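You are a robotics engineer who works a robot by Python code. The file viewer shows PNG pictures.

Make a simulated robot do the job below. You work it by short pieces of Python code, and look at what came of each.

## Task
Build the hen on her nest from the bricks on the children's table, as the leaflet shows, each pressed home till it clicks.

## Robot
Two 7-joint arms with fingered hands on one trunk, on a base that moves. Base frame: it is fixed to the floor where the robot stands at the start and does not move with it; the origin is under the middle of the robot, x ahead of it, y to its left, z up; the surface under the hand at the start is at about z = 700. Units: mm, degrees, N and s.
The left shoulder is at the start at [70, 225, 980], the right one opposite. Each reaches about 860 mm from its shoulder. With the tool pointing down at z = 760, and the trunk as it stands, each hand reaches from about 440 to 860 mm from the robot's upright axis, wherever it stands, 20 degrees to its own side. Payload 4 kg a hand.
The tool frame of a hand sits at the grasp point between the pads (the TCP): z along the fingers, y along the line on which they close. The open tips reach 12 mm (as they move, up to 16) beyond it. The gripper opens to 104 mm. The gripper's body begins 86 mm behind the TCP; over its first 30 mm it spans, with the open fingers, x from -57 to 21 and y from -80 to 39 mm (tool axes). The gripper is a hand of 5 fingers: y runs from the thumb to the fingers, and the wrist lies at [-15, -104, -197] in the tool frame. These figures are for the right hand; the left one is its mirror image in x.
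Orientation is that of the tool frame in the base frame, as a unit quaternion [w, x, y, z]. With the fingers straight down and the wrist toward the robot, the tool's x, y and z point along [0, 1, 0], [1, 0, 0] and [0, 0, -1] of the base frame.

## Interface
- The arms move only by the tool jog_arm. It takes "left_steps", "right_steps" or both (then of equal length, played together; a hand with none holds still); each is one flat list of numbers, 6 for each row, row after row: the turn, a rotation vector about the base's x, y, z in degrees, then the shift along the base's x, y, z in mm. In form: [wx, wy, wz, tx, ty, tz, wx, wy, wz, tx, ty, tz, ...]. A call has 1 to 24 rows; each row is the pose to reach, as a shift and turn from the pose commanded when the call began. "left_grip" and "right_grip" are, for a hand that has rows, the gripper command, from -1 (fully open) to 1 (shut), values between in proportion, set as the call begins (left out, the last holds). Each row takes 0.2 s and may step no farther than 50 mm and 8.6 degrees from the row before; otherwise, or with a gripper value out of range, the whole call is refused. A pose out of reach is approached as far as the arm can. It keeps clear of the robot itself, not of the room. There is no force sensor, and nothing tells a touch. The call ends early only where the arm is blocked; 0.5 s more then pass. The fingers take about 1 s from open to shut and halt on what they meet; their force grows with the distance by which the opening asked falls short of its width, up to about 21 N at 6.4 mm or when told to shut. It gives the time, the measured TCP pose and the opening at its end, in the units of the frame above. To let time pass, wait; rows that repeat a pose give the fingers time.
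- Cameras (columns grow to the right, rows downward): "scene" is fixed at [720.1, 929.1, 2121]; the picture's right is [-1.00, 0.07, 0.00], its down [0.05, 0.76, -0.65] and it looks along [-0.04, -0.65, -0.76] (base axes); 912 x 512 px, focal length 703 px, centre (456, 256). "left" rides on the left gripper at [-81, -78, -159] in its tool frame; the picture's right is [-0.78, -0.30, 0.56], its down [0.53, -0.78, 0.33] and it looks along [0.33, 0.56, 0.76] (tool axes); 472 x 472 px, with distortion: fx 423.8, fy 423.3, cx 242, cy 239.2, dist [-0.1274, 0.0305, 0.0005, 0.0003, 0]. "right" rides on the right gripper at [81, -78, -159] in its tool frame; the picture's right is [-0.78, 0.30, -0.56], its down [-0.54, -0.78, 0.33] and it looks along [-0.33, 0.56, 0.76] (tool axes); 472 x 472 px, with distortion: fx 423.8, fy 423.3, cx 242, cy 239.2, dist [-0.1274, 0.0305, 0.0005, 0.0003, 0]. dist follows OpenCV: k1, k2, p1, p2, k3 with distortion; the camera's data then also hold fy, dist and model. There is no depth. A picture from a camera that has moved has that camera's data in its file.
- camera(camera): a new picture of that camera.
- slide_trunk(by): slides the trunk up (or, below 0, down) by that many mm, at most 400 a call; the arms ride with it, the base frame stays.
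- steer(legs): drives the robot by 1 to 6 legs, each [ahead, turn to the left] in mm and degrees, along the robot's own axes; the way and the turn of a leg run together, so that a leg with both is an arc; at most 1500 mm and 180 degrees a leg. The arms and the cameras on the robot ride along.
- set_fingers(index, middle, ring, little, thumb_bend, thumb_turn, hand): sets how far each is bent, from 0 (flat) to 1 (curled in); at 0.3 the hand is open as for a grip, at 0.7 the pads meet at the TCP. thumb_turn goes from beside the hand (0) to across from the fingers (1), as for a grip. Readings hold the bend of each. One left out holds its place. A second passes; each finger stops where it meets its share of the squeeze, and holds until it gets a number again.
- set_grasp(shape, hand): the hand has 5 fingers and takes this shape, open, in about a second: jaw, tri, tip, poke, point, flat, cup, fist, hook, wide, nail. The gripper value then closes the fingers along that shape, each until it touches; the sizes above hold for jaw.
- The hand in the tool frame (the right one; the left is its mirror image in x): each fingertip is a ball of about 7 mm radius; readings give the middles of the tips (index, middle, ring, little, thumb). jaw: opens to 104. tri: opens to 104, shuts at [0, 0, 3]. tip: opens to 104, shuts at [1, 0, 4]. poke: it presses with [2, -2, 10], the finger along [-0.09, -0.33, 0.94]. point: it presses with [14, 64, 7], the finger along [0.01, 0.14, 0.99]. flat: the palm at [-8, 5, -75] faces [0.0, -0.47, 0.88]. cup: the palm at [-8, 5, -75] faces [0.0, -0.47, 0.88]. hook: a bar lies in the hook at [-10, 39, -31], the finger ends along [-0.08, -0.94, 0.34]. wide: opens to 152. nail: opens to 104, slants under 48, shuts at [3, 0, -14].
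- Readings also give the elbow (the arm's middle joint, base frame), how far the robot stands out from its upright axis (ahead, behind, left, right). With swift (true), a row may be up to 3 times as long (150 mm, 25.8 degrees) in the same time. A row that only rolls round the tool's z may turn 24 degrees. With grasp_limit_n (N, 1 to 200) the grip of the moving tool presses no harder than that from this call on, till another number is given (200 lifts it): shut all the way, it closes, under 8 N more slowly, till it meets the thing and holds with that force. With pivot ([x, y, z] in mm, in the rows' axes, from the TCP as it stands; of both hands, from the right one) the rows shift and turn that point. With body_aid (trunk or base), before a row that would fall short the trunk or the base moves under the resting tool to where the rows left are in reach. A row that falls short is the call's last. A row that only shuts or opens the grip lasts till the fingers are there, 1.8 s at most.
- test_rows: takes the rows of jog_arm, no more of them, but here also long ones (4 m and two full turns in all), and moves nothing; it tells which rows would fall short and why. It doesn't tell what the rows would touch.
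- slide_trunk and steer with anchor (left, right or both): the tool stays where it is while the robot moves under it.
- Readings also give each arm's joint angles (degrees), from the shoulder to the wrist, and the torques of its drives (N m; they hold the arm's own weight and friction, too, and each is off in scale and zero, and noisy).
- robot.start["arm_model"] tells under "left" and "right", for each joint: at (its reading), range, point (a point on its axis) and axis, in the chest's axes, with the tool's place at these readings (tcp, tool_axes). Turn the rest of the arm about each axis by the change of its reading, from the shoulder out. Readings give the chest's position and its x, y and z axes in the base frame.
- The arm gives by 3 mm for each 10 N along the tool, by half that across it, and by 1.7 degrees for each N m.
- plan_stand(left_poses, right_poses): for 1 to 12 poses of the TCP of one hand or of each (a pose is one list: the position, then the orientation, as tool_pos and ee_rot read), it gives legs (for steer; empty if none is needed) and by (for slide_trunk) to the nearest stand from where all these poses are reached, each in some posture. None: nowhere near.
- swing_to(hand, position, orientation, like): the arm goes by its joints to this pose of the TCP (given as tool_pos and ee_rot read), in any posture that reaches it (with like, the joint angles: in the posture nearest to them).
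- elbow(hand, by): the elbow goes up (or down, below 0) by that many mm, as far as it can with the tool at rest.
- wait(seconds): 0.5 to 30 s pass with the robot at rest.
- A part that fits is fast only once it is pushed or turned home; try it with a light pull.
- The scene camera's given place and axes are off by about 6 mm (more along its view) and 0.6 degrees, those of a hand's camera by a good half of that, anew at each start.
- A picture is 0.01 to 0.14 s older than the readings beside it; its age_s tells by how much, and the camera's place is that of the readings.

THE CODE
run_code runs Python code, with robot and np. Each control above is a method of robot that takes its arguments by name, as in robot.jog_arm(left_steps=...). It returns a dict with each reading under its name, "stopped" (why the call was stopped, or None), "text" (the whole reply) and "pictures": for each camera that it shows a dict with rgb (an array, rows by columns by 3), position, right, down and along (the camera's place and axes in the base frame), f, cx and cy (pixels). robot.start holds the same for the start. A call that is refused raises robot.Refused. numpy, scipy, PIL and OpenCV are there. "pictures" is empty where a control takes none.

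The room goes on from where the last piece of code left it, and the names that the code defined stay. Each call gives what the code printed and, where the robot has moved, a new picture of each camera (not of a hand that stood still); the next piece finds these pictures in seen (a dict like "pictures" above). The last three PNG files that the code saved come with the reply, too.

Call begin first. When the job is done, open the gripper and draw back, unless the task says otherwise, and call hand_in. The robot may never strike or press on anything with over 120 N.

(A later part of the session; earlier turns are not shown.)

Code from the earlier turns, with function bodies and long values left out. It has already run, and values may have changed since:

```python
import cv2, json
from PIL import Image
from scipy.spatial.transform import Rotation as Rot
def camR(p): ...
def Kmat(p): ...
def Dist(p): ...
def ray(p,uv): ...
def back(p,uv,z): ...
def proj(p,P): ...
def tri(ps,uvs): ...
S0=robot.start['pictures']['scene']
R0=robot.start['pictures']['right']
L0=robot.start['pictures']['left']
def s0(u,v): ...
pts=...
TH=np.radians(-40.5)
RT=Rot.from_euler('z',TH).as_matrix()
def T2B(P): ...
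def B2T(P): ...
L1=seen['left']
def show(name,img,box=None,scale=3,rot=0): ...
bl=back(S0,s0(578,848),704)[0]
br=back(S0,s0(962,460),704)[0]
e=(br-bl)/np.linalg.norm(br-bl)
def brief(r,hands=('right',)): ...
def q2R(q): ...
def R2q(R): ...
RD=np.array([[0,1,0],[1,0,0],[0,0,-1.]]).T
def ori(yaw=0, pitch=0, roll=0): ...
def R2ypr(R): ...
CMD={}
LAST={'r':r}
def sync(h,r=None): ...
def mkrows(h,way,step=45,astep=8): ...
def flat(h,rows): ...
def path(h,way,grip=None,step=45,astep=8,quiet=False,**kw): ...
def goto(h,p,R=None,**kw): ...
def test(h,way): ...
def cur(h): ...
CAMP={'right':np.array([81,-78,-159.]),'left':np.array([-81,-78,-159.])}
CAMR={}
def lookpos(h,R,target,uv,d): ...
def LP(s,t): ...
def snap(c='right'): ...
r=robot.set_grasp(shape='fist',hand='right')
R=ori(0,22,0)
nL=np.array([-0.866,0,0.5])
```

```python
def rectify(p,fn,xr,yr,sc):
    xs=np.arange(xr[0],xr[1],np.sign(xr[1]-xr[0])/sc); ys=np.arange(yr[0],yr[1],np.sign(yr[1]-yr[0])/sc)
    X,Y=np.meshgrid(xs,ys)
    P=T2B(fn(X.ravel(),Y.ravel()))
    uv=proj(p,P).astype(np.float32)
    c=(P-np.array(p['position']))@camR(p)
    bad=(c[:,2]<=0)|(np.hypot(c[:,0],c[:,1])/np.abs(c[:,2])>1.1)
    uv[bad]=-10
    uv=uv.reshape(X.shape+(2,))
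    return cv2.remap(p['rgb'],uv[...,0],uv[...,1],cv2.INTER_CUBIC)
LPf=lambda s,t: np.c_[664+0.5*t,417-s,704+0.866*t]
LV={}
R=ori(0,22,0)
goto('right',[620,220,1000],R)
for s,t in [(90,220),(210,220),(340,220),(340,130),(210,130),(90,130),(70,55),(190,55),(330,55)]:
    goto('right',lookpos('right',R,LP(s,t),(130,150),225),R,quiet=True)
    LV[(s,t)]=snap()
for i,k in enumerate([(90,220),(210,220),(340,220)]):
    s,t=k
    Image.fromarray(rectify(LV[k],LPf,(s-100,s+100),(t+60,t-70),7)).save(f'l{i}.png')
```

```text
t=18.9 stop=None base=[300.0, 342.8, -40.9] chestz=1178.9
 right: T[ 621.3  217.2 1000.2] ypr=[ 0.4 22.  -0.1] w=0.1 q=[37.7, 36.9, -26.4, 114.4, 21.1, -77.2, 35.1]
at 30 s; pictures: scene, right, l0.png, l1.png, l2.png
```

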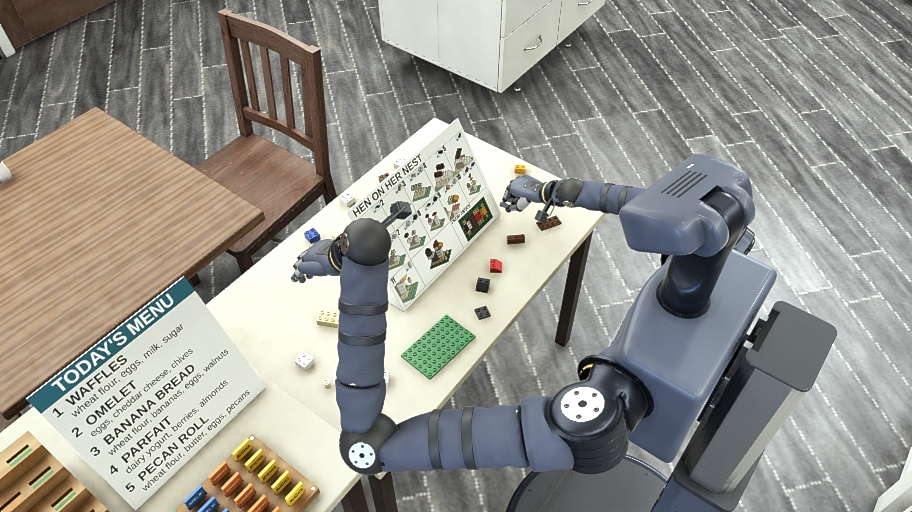

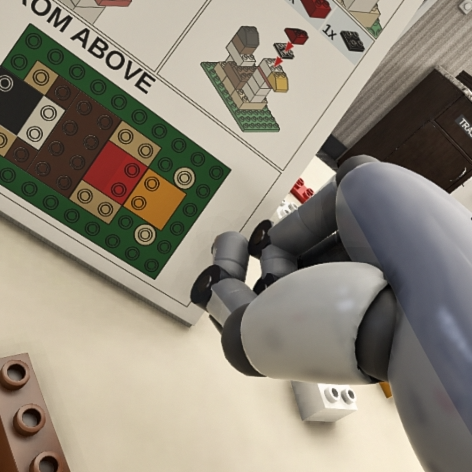

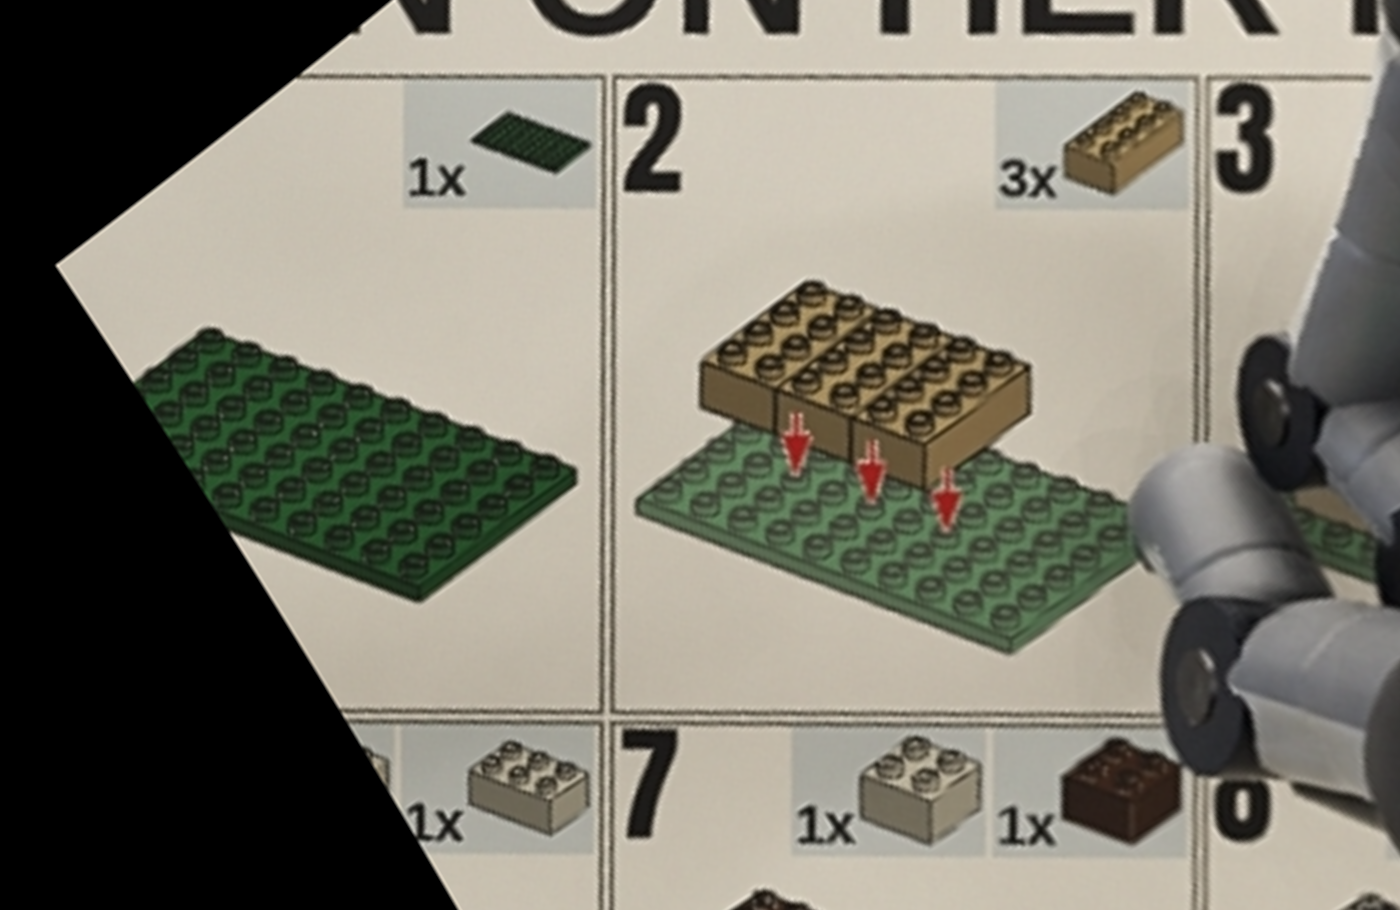

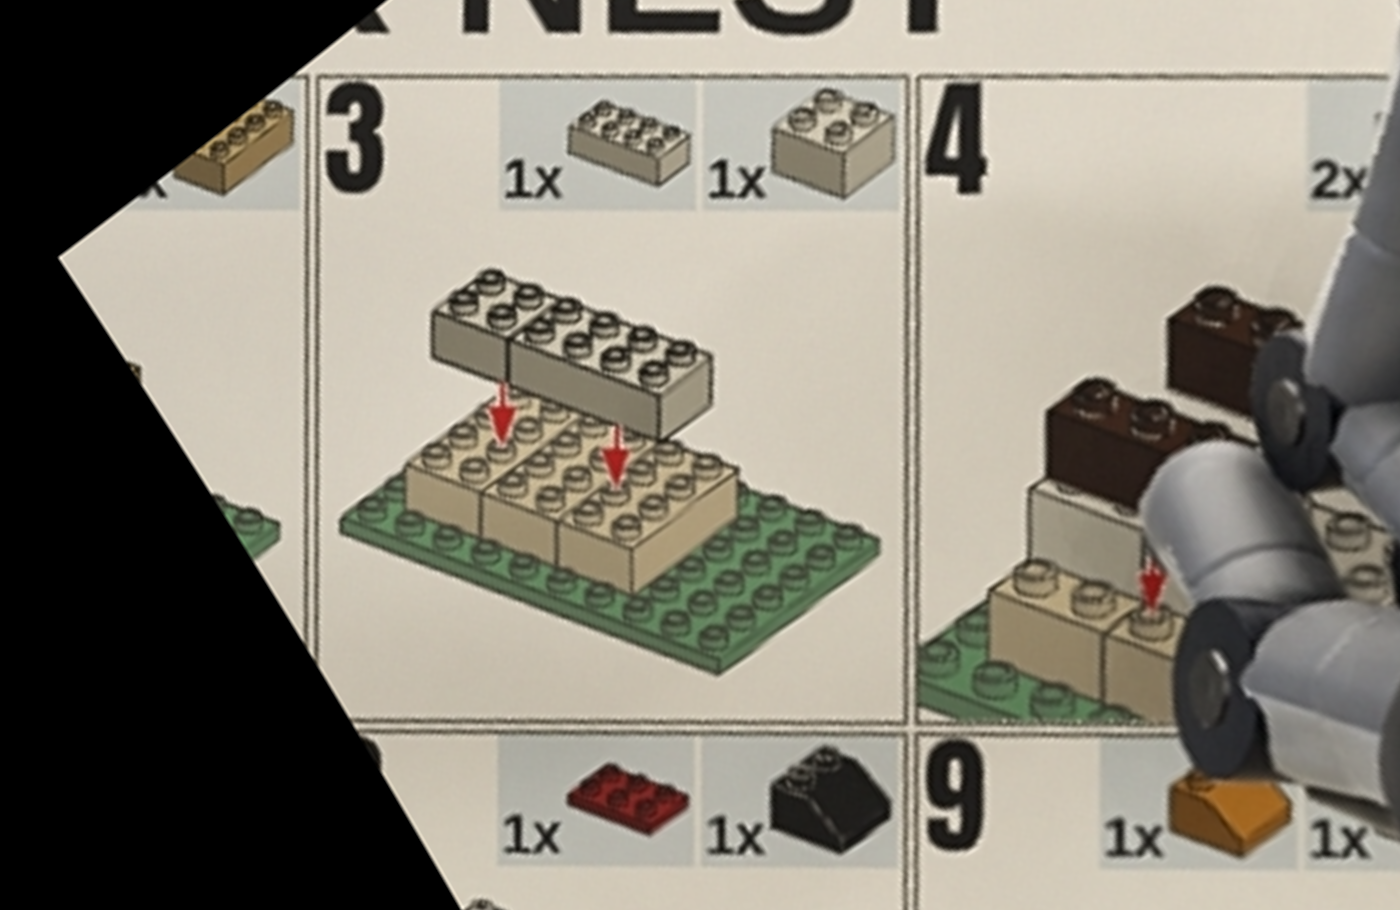

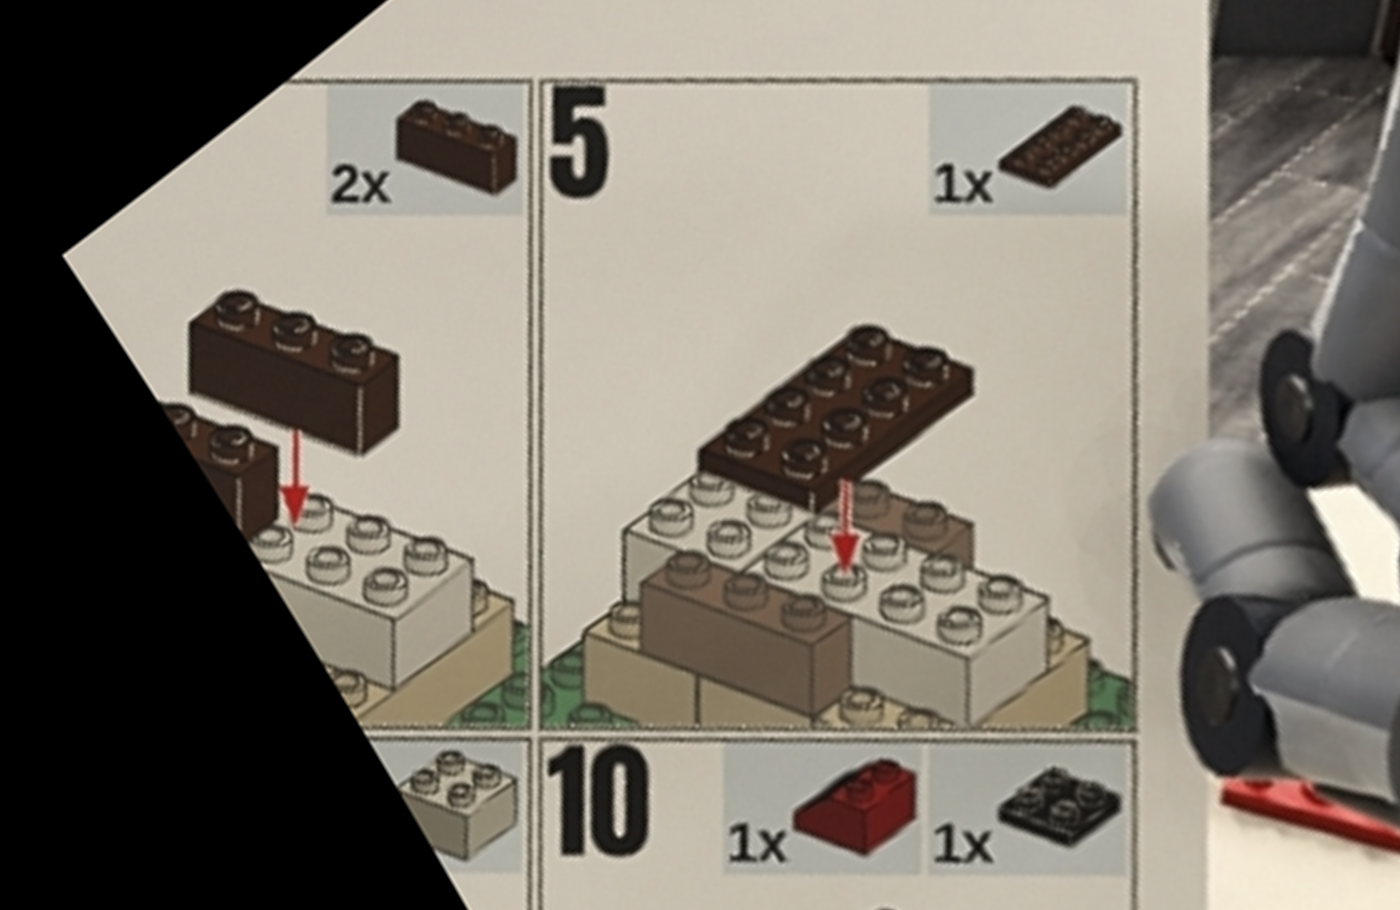

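```python
for i,k in enumerate([(90,130),(210,130),(340,130)]):
    s,t=k
    Image.fromarray(rectify(LV[k],LPf,(s-95,s+85),(t+55,t-60),7.5)).save(f'l{i}.png')
```

```text
at 30 s; pictures: l0.png, l1.png, l2.png
```

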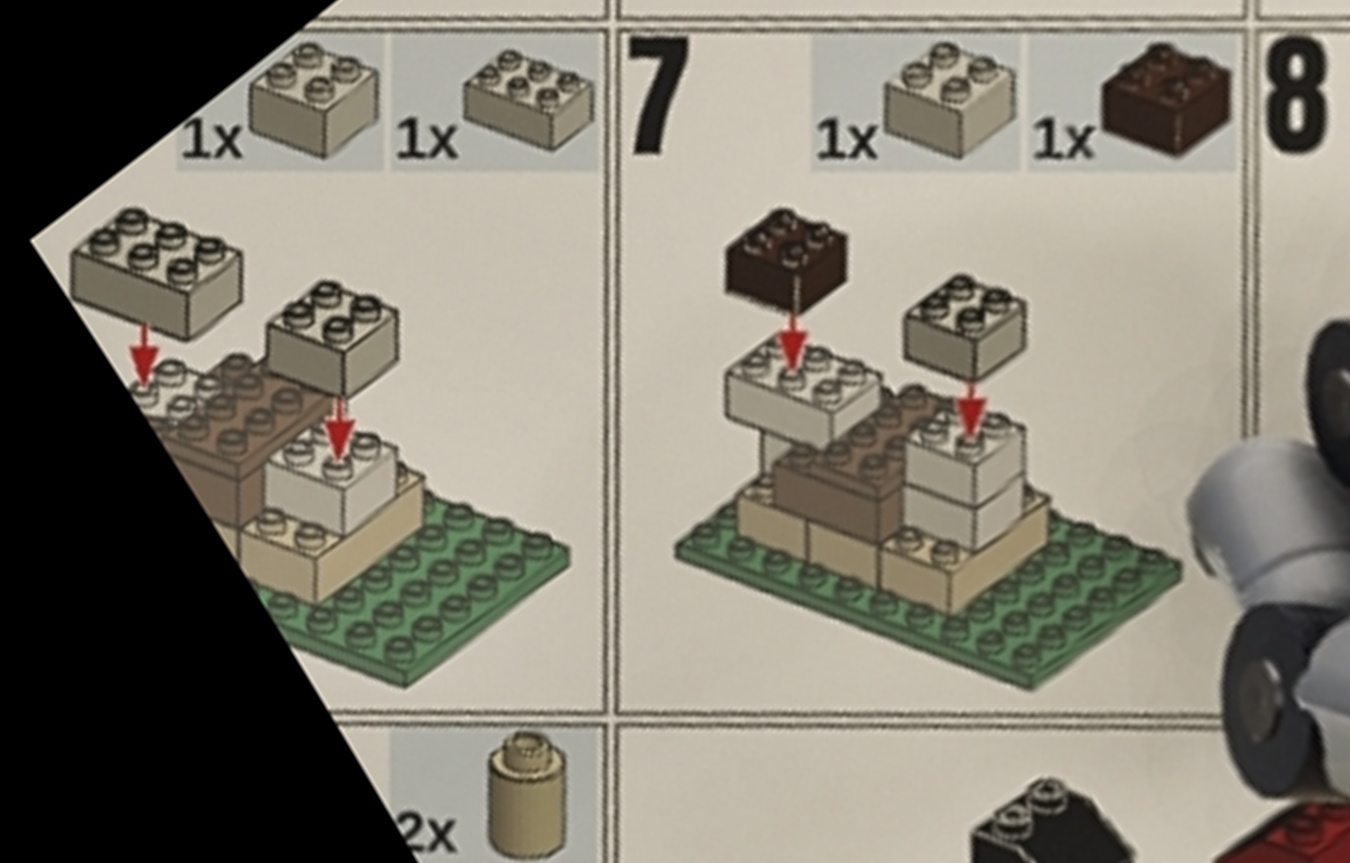

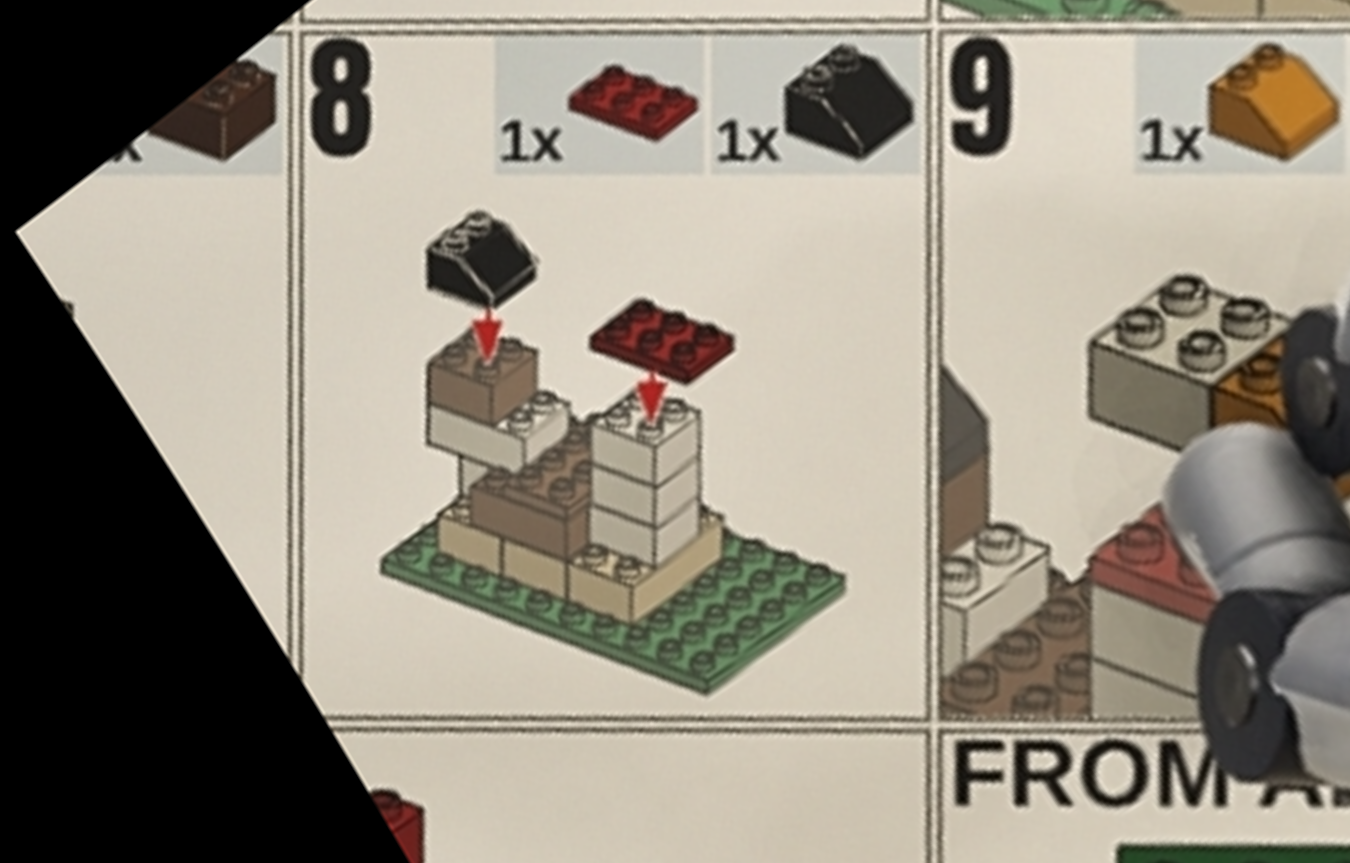

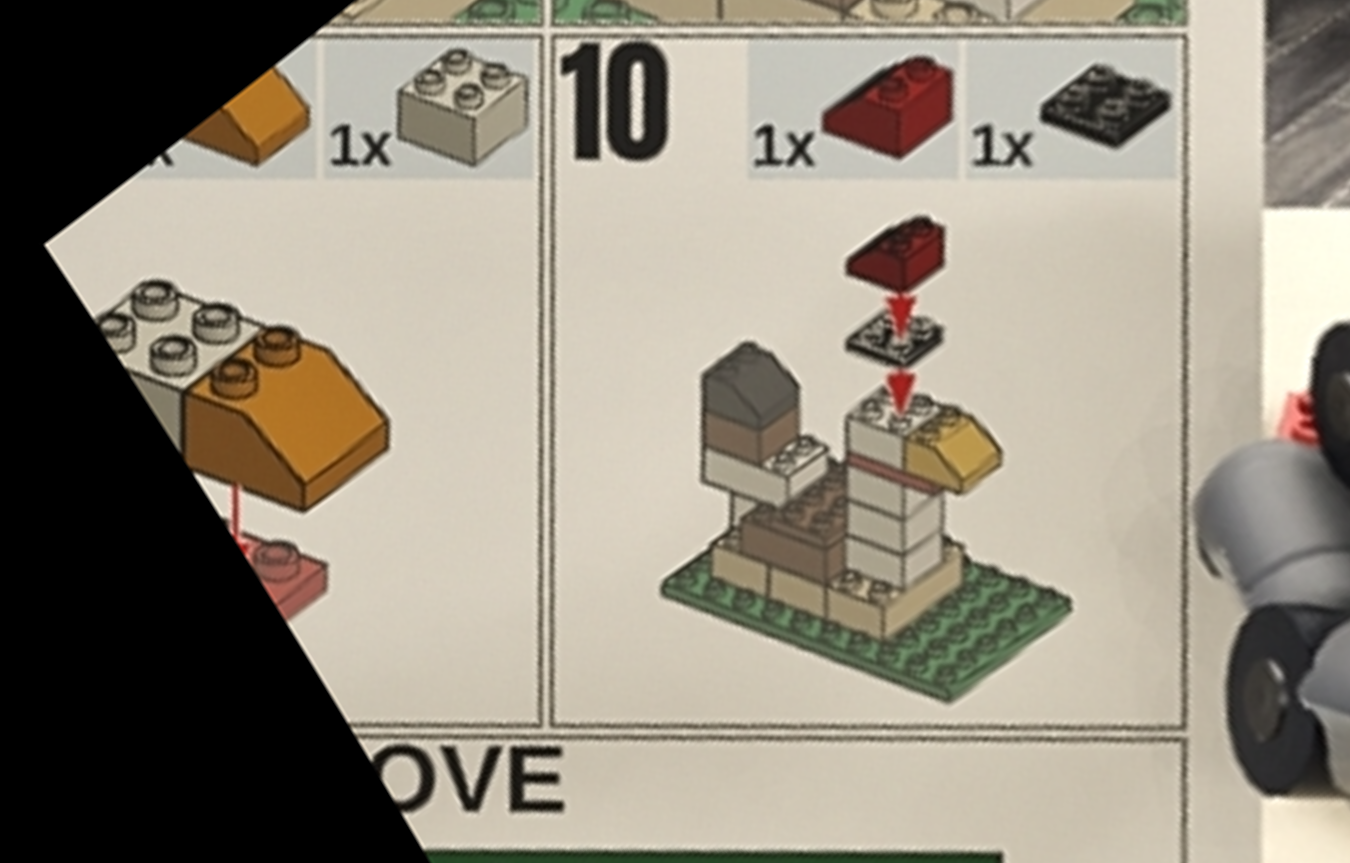

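```python
for i,k in enumerate([(70,55),(190,55),(330,55)]):
    s,t=k
    Image.fromarray(rectify(LV[k],LPf,(s-85,s+85),(t+60,t-55),7.5)).save(f'm{i}.png')
```

```text
at 30 s; pictures: m0.png, m1.png, m2.png
```

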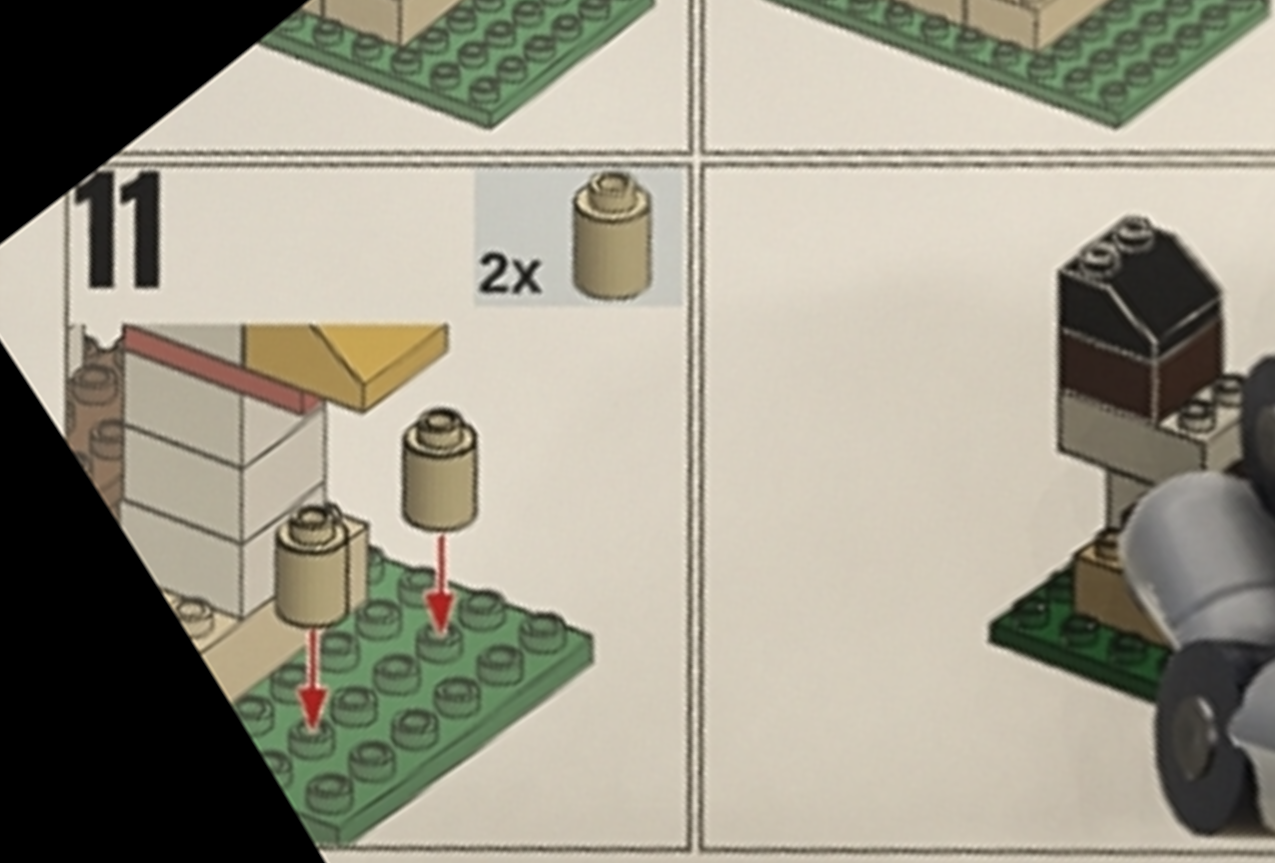

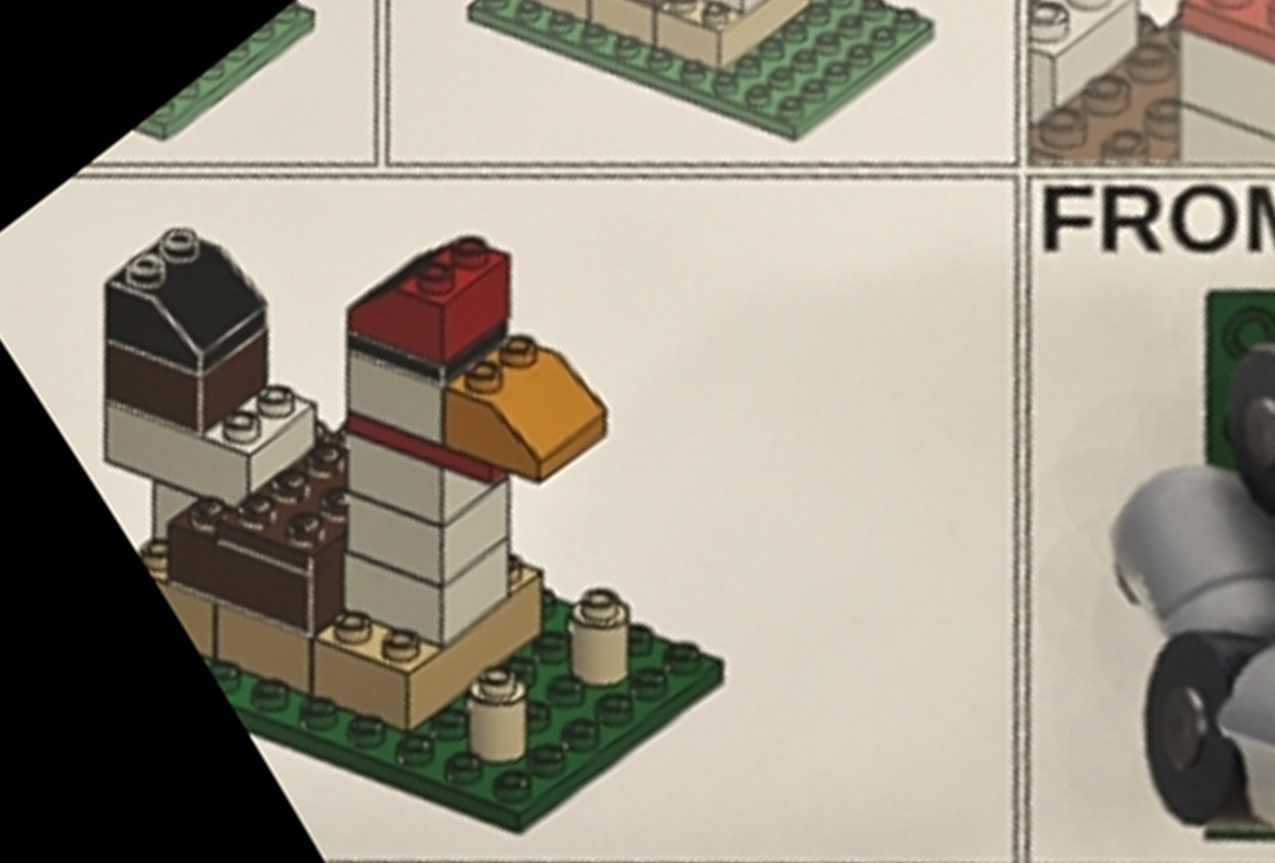

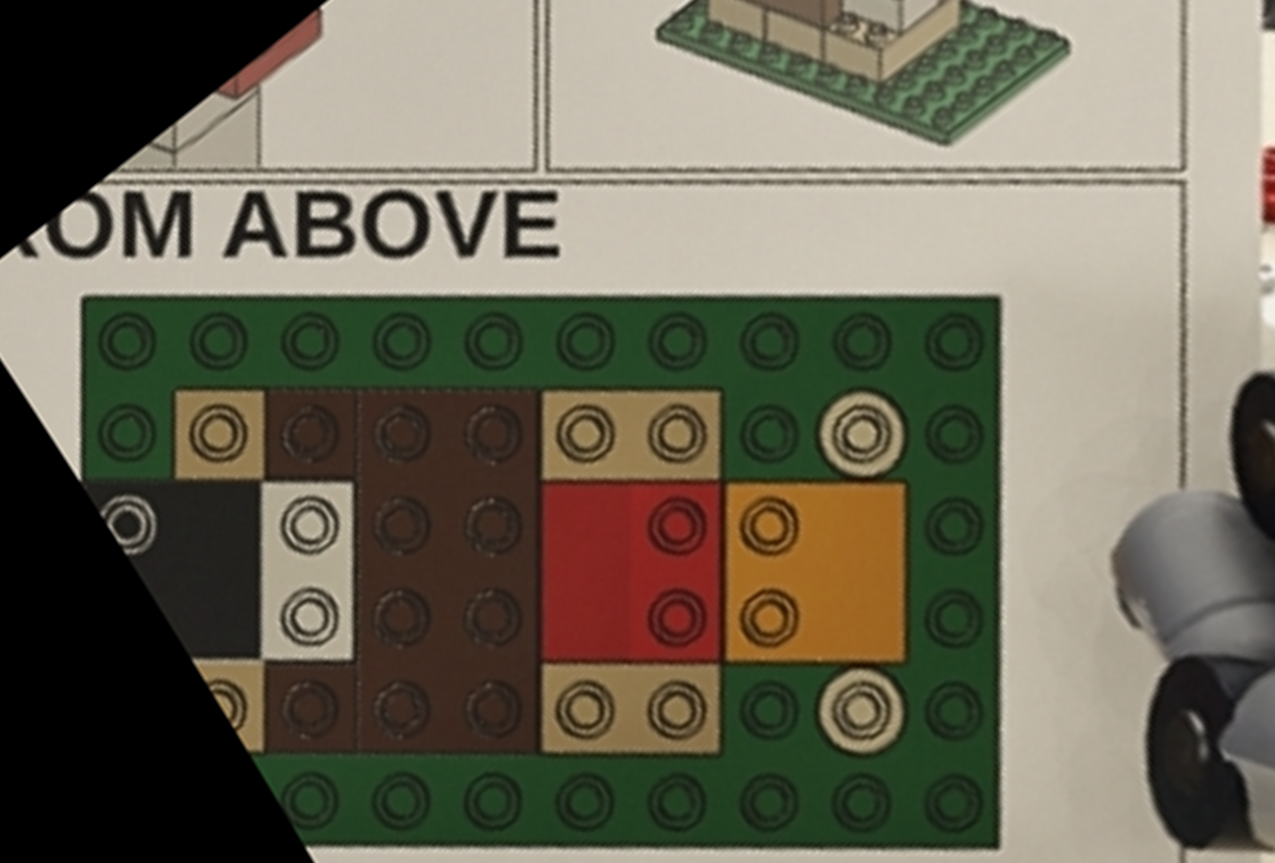

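```python
R=ori(0,0,0)
goto('right',[560,20,900],ori(0,10,0))
SV=[]
def topview(p,z,ar,ur,sc):
    # picture: up = ahead, right = -u
    return rectify(p,lambda u,a: np.c_[a,u,np.full(len(a),z)],(ur[1],ur[0]),(ar[1],ar[0]),sc)
way=[([480,-100,950],ori(0,0,0)),([620,-120,1060],ori(0,0,0)),([760,-50,1080],ori(0,0,0)),([800,200,1080],ori(0,0,0))]
print(test('right',way))
```

```text
t=31.2 stop=None base=[300.0, 342.9, -40.9] chestz=1179.3
 right: T[560.   22.6 898.9] ypr=[-0.1 10.1  0. ] w=0.1 q=[23.9, 74.1, -31.1, 103.9, 52.2, -44.5, 30.9]
right hand would fall short: row 3, 4 (row 3: the arm is stretched; short by 33.0 mm and 0.0 degrees; another posture of the arm reaches the last pose; with body_aid the robot looks for a place from which the rows are in reach)
right fingertips at the last pose, as now bent (base frame): [[738.0, -361.0, 1138.0], [726.0, -371.0, 1138.0], [714.0, -380.0, 1142.0], [706.0, -389.0, 1147.0], [765.0, -364.0, 1099.0]]
at 31 s; pictures: scene, right
```

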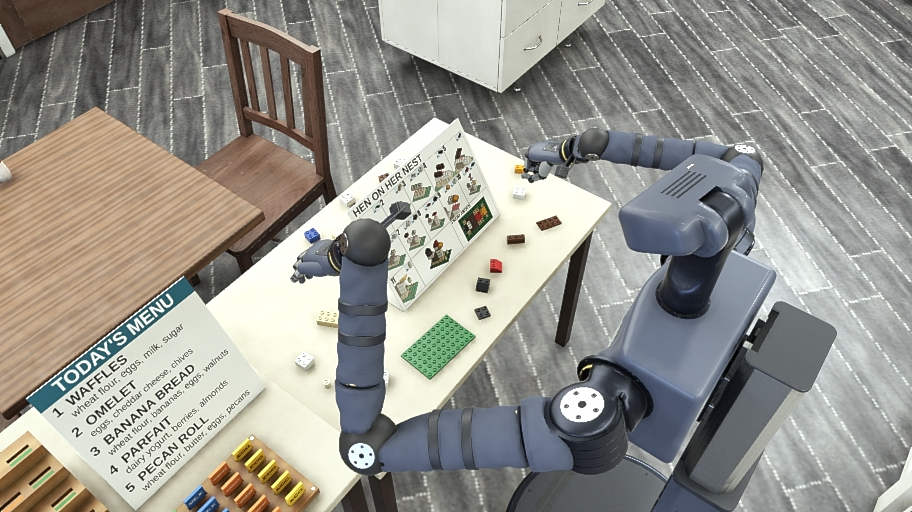

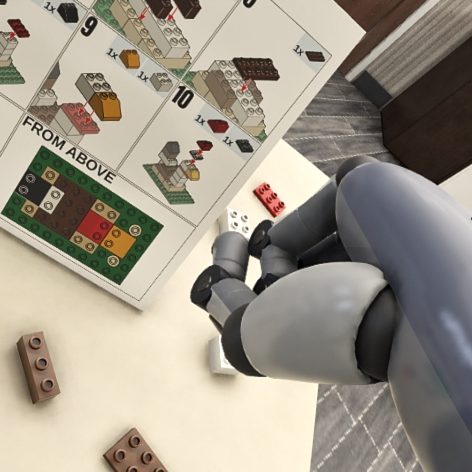

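```python
way=[([480,-100,950],ori(0,0,0)),([620,-140,1060],ori(0,0,0)),([760,20,1100],ori(0,0,0)),([820,150,1100],ori(0,0,0))]
print(test('right',way))
for w in way:
    path('right',[w]); SV.append(snap())
for i in (1,2,3): show(f'v{i}.png',SV[i],scale=2)
```

```text
right hand would fall short: row 4 (row 4: joint 4 at its end (1 is at the shoulder); short by 96.0 mm and 0.0 degrees; no clear posture reaches the last pose from here; it does with the base 100.0 mm ahead and 0.0 to the left; it does with the tool turned by [-20.0, -23.0, 0.0] degrees about the base axes; with body_aid the robot looks for a place from which the rows are in reach)
right fingertips at the last pose, as now bent (base frame): [[720.0, -412.0, 1158.0], [709.0, -422.0, 1158.0], [697.0, -431.0, 1162.0], [689.0, -440.0, 1167.0], [748.0, -415.0, 1119.0]]
t=32.5 stop=None base=[300.0, 342.9, -40.9] chestz=1180.3
 right: T[480.3 -99.1 951.8] ypr=[ 0.1  0.1 -0. ] w=0.1 q=[20.0, 97.8, -32.9, 95.8, 95.2, -39.6, 1.6]
t=34.0 stop=None base=[300.0, 342.9, -40.9] chestz=1179.4
 right: T[ 619.5 -139.9 1059.2] ypr=[ 0.  -0.1  0.2] w=0.1 q=[69.7, 56.7, -27.8, 53.3, 62.6, -81.2, -17.8]
t=35.6 stop=None base=[300.0, 342.9, -40.9] chestz=1179.4
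 right: T[ 758.5   16.2 1100. ] ypr=[-0.1 -0.2 -0.1] w=0.1 q=[92.2, 27.1, -37.0, 22.5, 47.2, -73.9, -13.5]
STOPPED None err 92.38045487179525
time: 37.2
left_tool_pos: [875.7, 155.7, 1152.2]
left_ee_rot: [0.0, 0.91, 0.414, 0.001]
left_width: 103.8
left_shape: jaw
left_bend: [0.3, 0.3, 0.3, 0.3, 0.3, 0.97]
left_fingertips: [[-6.5, 58.3, 2.9], [11.7, 58.7, 3.8], [28.0, 60.6, -0.6], [42.9, 57.0, -19.1], [-0.1, -58.9, 1.8]]
left_joint angles: [71.4, 36.1, -29.3, 105.7, 50.7, -115.2, 36.7]
left_joint torques: [15.96, 2.96, 6.12, 1.54, -0.43, 0.86, 0.01]
left_elbow: [820.7, 433.5, 1109.1]
right_tool_pos: [637.0, -457.0, 1098.2]
right_ee_rot: [0.0, 0.908, 0.418, 0.0]
right_width: 0.1
right_shape: fist
right_bend: [1.0, 1.0, 1.0, 1.0, 0.85,
t=37.2 stop=None base=[300.0, 342.9, -40.9] chestz=1180.8
 right: T[ 781.2   66.2 1098.2] ypr=[-0.1 -0.   0. ] w=0.1 q=[100.0, 16.3, -42.4, 2.0, 50.1, -65.5, -17.0]
Traceback (most recent call last):
  File "code11", line 5, in <module>
    path('right',[w]); SV.append(snap())
    ~~~~^^^^^^^^^^^^^
  File "code6", line 32, in path
    print('STOPPED',r['stopped'],'err',err); print(r['text'][:600]); sync(h,r); brief(r,(h,)); raise RuntimeError('stopped')
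                                                                                               ^^^^^^^^^^^^^^^^^^^^^^^^^^^^^
RuntimeError: stopped
at 37 s; pictures: scene, right
```

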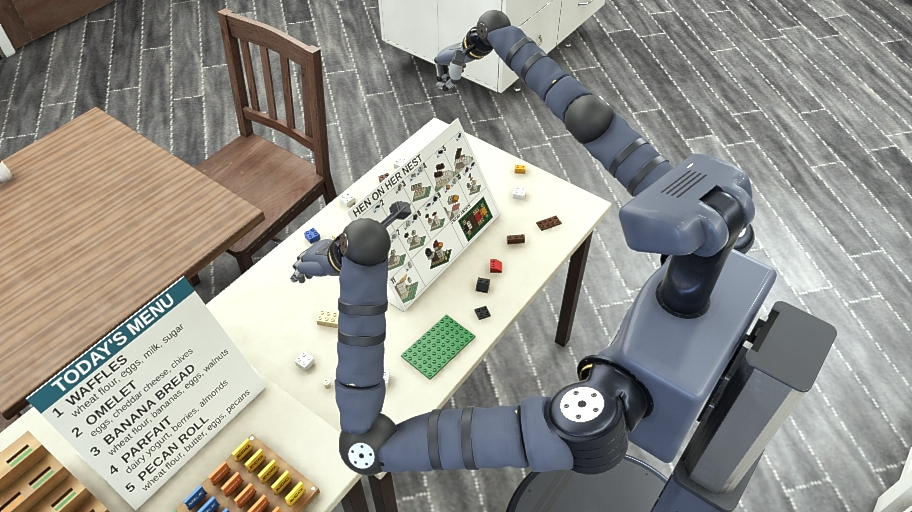

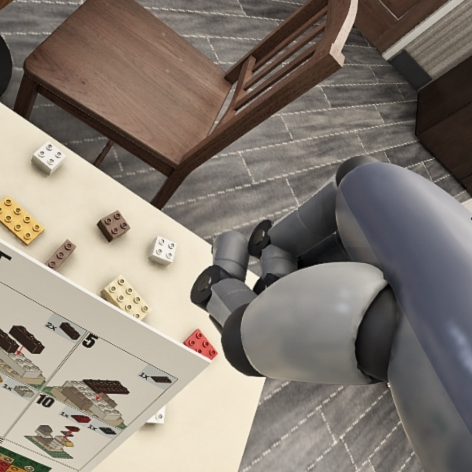

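```python
SV.append(seen['right'])
goto('right',[640,120,1100],ori(0,0,0))
def gridlines(im,ar,ur,sc,step=50):
    im=im.copy()
    for a in range(int(np.ceil(ar[0]/step))*step,int(ar[1]),step):
        y=int((ar[1]-a)*sc); cv2.line(im,(0,y),(14,y),(255,0,255),1); cv2.putText(im,str(a),(16,y+4),0,0.45,(255,0,255),1)
    for u in range(int(np.ceil(ur[0]/step))*step,int(ur[1]),step):
        x=int((ur[1]-u)*sc); cv2.line(im,(x,0),(x,14),(255,0,255),1); cv2.putText(im,str(u),(x-12,28),0,0.45,(255,0,255),1)
    return im
def tv(name,p,z,ar,ur,sc,step=50):
    im=gridlines(topview(p,z,ar,ur,sc),ar,ur,sc,step)
    if name: Image.fromarray(im).save(name)
    return im
tv('v0.png',SV[1],722,(560,1100),(-260,200),2)
tv('v1.png',SV[3],722,(800,1100),(-260,320),2)
```

```text
t=39.9 stop=None base=[300.0, 342.9, -40.9] chestz=1183.5
 right: T[ 637.6  119.6 1102.5] ypr=[-0.1 -0.   0. ] w=0.1 q=[69.2, 43.7, -33.9, 87.1, 52.0, -94.8, 21.3]
at 40 s; pictures: scene, right, v0.png, v1.png
```

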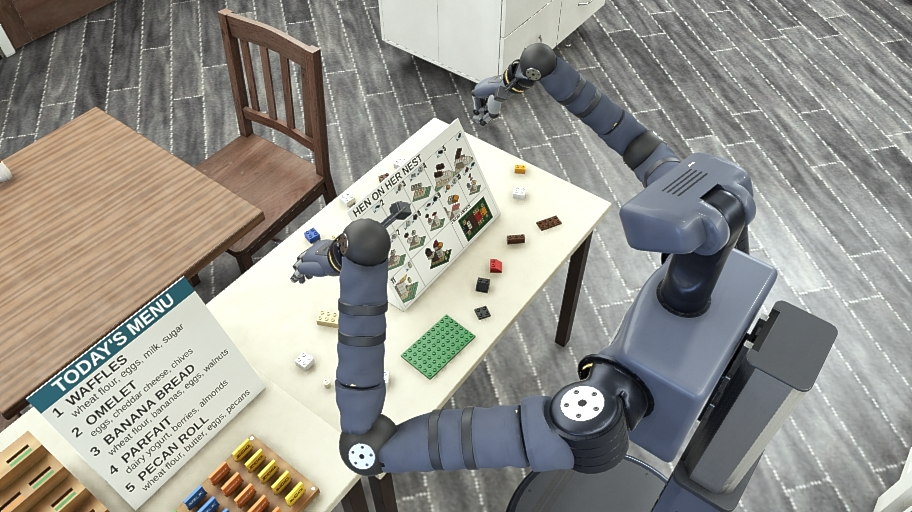

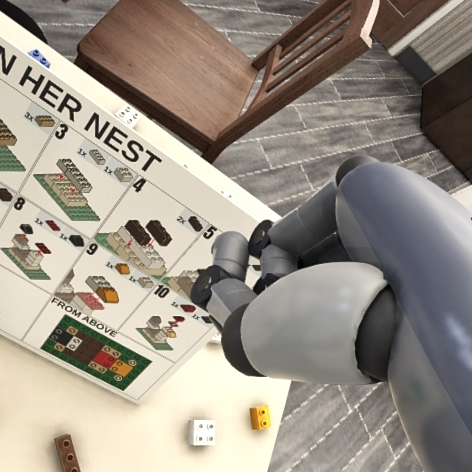

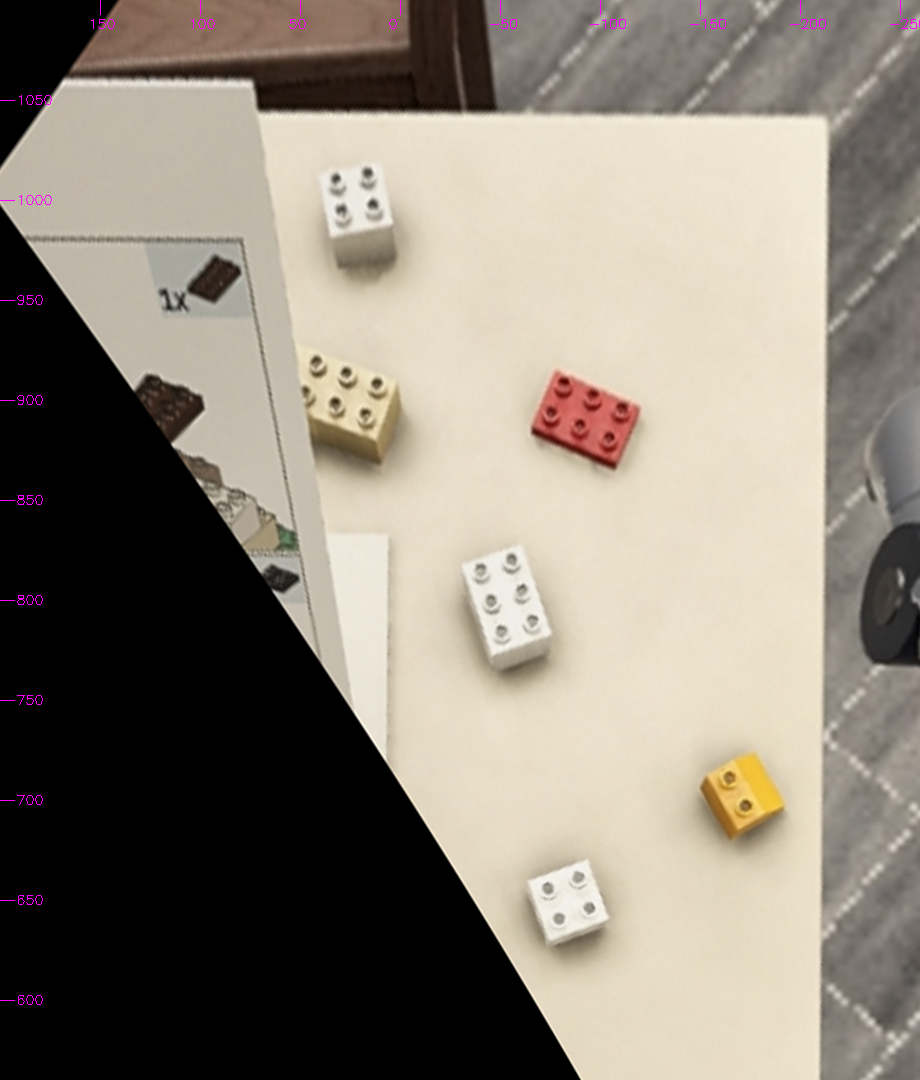

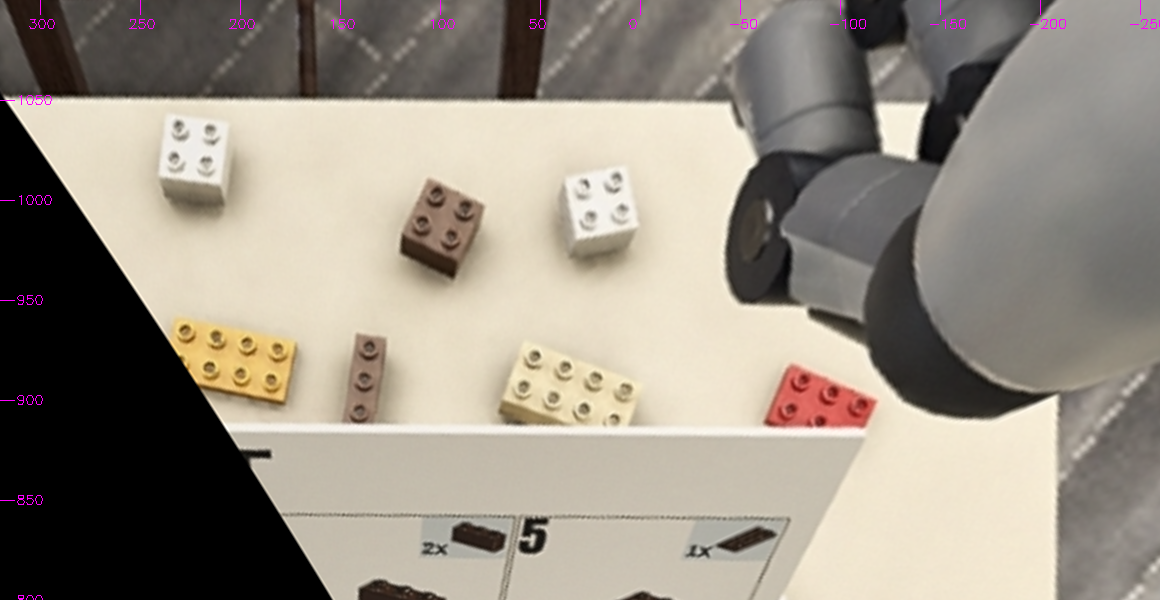

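```python
def ok(h,way):
    t=test(h,way)
    if 'every row is in reach' not in t: print(t); return False
    return True
def spath(h,way,**kw):
    if not ok(h,way): raise RuntimeError('not in reach')
    return path(h,way,**kw)
spath('right',[([540,250,1000],ori(0,0,0))])
for sh in ('nail','tip','tri'):
    r=robot.set_grasp(shape=sh,hand='right'); print(sh,r['right_width'],r['right_fingertips'],r['right_bend'])
PC=np.array([536,446,708.])
views=[(0,0,0,(120,230),260),(20,-10,0,(120,200),260),(45,-10,0,(120,230),240),(70,0,0,(110,230),250),(90,-10,0,(130,150),280),(30,-15,15,(130,130),280),(10,5,-15,(120,300),260)]
for y,pi,ro,uv,d in views:
    R=ori(y,pi,ro); p=lookpos('right',R,PC,uv,d); print(p,ok('right',[(p,R)]))
```

```text
t=42.0 stop=None base=[300.0, 342.9, -40.9] chestz=1178.8
 right: T[ 541.3  252.3 1002. ] ypr=[-0.1 -0.   0. ] w=0.1 q=[54.3, 42.1, -40.9, 118.0, 43.6, -99.1, 48.5]
nail 96.0 [[1.4, 56.6, 2.9], [-8.6, -3.3, -47.6], [-23.2, -7.8, -57.3], [-35.8, -8.8, -62.6], [2.4, -55.8, 2.9]] [0.32, 0.93, 0.96, 0.97, 0.33, 0.96]
tip 102.0 [[-0.1, 59.0, 2.0], [-8.6, -3.3, -47.6], [-23.8, -7.1, -55.4], [-36.5, -8.2, -62.5], [1.1, -59.7, 1.9]] [0.3, 0.93, 0.95, 0.96, 0.32, 0.97]
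tri 99.0 [[7.7, 57.1, 3.2], [-8.9, 52.0, 4.3], [-23.8, -7.1, -55.4], [-36.5, -8.2, -62.5], [1.1, -59.7, 1.9]] [0.31, 0.35, 0.95, 0.96, 0.3, 0.97]
[492.12 390.14 777.29] True
[515.7  369.04 779.55] True
[559.19 387.46 764.93] True
[581.08 390.46 770.23] True
[612.23 366.16 786.32] True
[507.11 319.83 766.36] True
[519.91 430.82 793.62] True
at 45 s; pictures: scene, right
```

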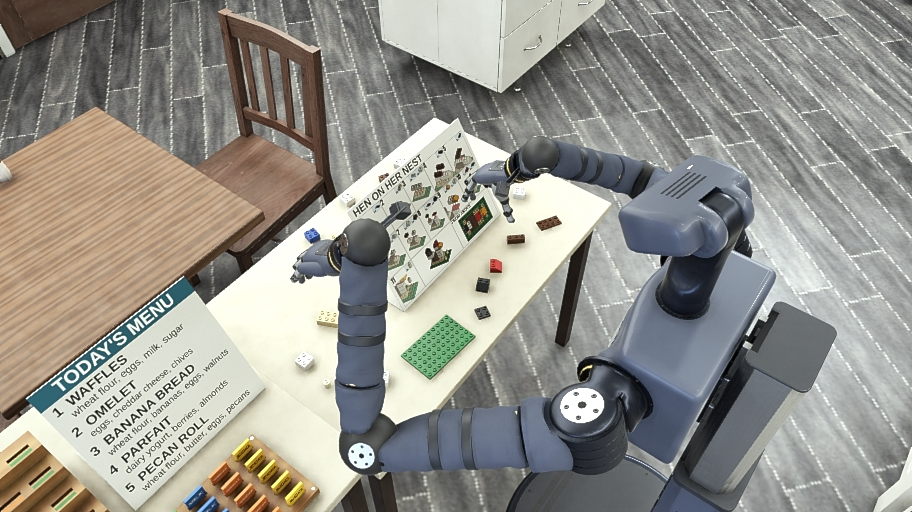

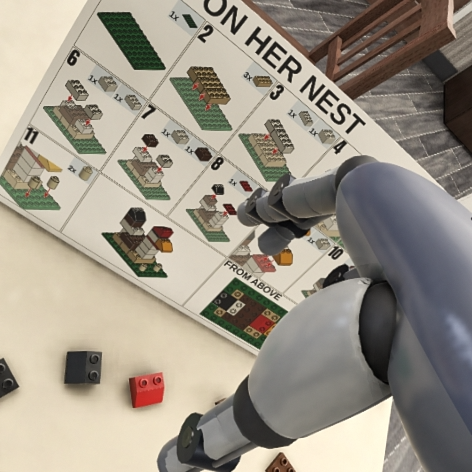

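```python
def hold(h,grip=None,n=1,**kw):
    a={h+'_steps':[0.]*6*n}
    if grip is not None: a[h+'_grip']=float(grip)
    r=robot.jog_arm(**a,**kw); LAST['r']=r; return r
for sh in ('tip','tri'):
    robot.set_grasp(shape=sh,hand='right')
    for g in (-0.6,-0.3,0,0.2,0.4,0.7,1):
        r=hold('right',g); f=np.array(r['right_fingertips']); print(sh,g,r['right_width'],f[0],f[1],f[4],r['right_bend'])
hold('right',0.0)
CV=[]
for y,pi,ro,uv,d in views:
    R=ori(y,pi,ro); p=lookpos('right',R,PC,uv,d)
    r=spath('right',[(p,R)]); q=snap(); q['tool']=(np.array(LAST['r']['right_tool_pos']),q2R(LAST['r']['right_ee_rot'])); q['cmd']=tuple(CMD['right']); CV.append(q)
Image.fromarray(np.vstack([np.hstack([c['rgb'] for c in CV[:3]]),np.hstack([c['rgb'] for c in CV[3:6]])])).save('a.png')
```

```text
tip -0.6 81.0 [-0.1 48.8  3.9] [ -9.6  -2.3 -46.4] [  0.2 -48.7   3.5] [0.37, 0.93, 0.95, 0.96, 0.4, 0.99]
tip -0.3 68.9 [ 0.5 40.5  3.9] [ -8.8  -3.8 -46.4] [  0.2 -40.1   2.9] [0.44, 0.93, 0.95, 0.96, 0.44, 1.0]
tip 0 49.3 [-0.3 31.2  5.1] [ -8.8  -3.8 -46.4] [ -0.5 -32.9   3.8] [0.51, 0.93, 0.95, 0.96, 0.51, 1.0]
tip 0.2 40.7 [-0.1 27.4  4.1] [ -8.8  -3.8 -46.4] [ -0.3 -28.7   2.8] [0.54, 0.93, 0.95, 0.96, 0.55, 1.0]
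tip 0.4 30.4 [ 1.2 18.3  3.5] [ -8.8  -4.  -47.6] [ -0.2 -18.8   2. ] [0.62, 0.94, 0.96, 0.97, 0.58, 1.0]
tip 0.7 14.2 [ 0.8 13.   4.6] [ -9.4  -3.8 -46.6] [  0.5 -14.7   2.9] [0.64, 0.93, 0.95, 0.96, 0.64, 1.0]
tip 1 0.2 [2.5 3.6 4.3] [ -8.6  -4.5 -47.4] [ 1.1 -7.2  3.4] [0.7, 0.93, 0.95, 0.96, 0.7, 1.0]
tri -0.6 82.0 [ 7.9 47.7  4.4] [-9.  49.2  4.8] [  0.  -48.6   3. ] [0.38, 0.38, 0.95, 0.96, 0.39, 0.98]
tri -0.3 65.9 [ 8.1 40.6  3.8] [-8.7 42.1  3.9] [  0.4 -40.3   2.8] [0.44, 0.43, 0.95, 0.96, 0.45, 0.99]
tri 0 51.3 [ 8.3 31.8  3.8] [-8.6 33.2  4.2] [ -0.1 -33.7   2. ] [0.51, 0.5, 0.95, 0.96, 0.5, 1.0]
tri 0.2 41.9 [ 8.3 27.8  3.9] [-8.6 27.8  3.8] [  0.2 -28.    2.7] [0.54, 0.54, 0.95, 0.96, 0.53, 1.0]
tri 0.4 29.5 [ 8.1 21.2  5. ] [-9.2 21.8  4. ] [ -0.4 -22.3   2.8] [0.58, 0.59, 0.95, 0.96, 0.58, 1.0]
tri 0.7 15.1 [ 9.2 14.9  3.9] [-8.5 13.6  3.4] [ -0.1 -13.7   1.7] [0.64, 0.65, 0.95, 0.96, 0.64, 1.0]
tri 1 0.0 [8.1 4.3 4.2] [-8.2  3.2  4.2] [ 0.2 -5.6  2.9] [0.7, 0.71, 0.95, 0.96, 0.7, 1.0]
t=65.6 stop=None base=[300.0, 342.9, -40.9] chestz=1179.2
 right: T[490.6 390.3 777.9] ypr=[-0.1 -0.   0. ] w=51.4 q=[34.8, 25.9, -63.7, 109.7, 9.2, -85.0, 65.0]
Traceback (most recent call last):
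  File "code14", line 14, in <module>
    r=spath('right',[(p,R)]); q=snap(); q['tool']=(np.array(LAST['r']['right_tool_pos']),q2R(LAST['r']['right_ee_rot'])); q['cmd']=tuple(CMD['right']); CV.append(q)
                                                            ~~~~~~~~~^^^^^^^^^^^^^^^^^^
KeyError: 'right_tool_pos'
at 66 s; pictures: scene, right
```

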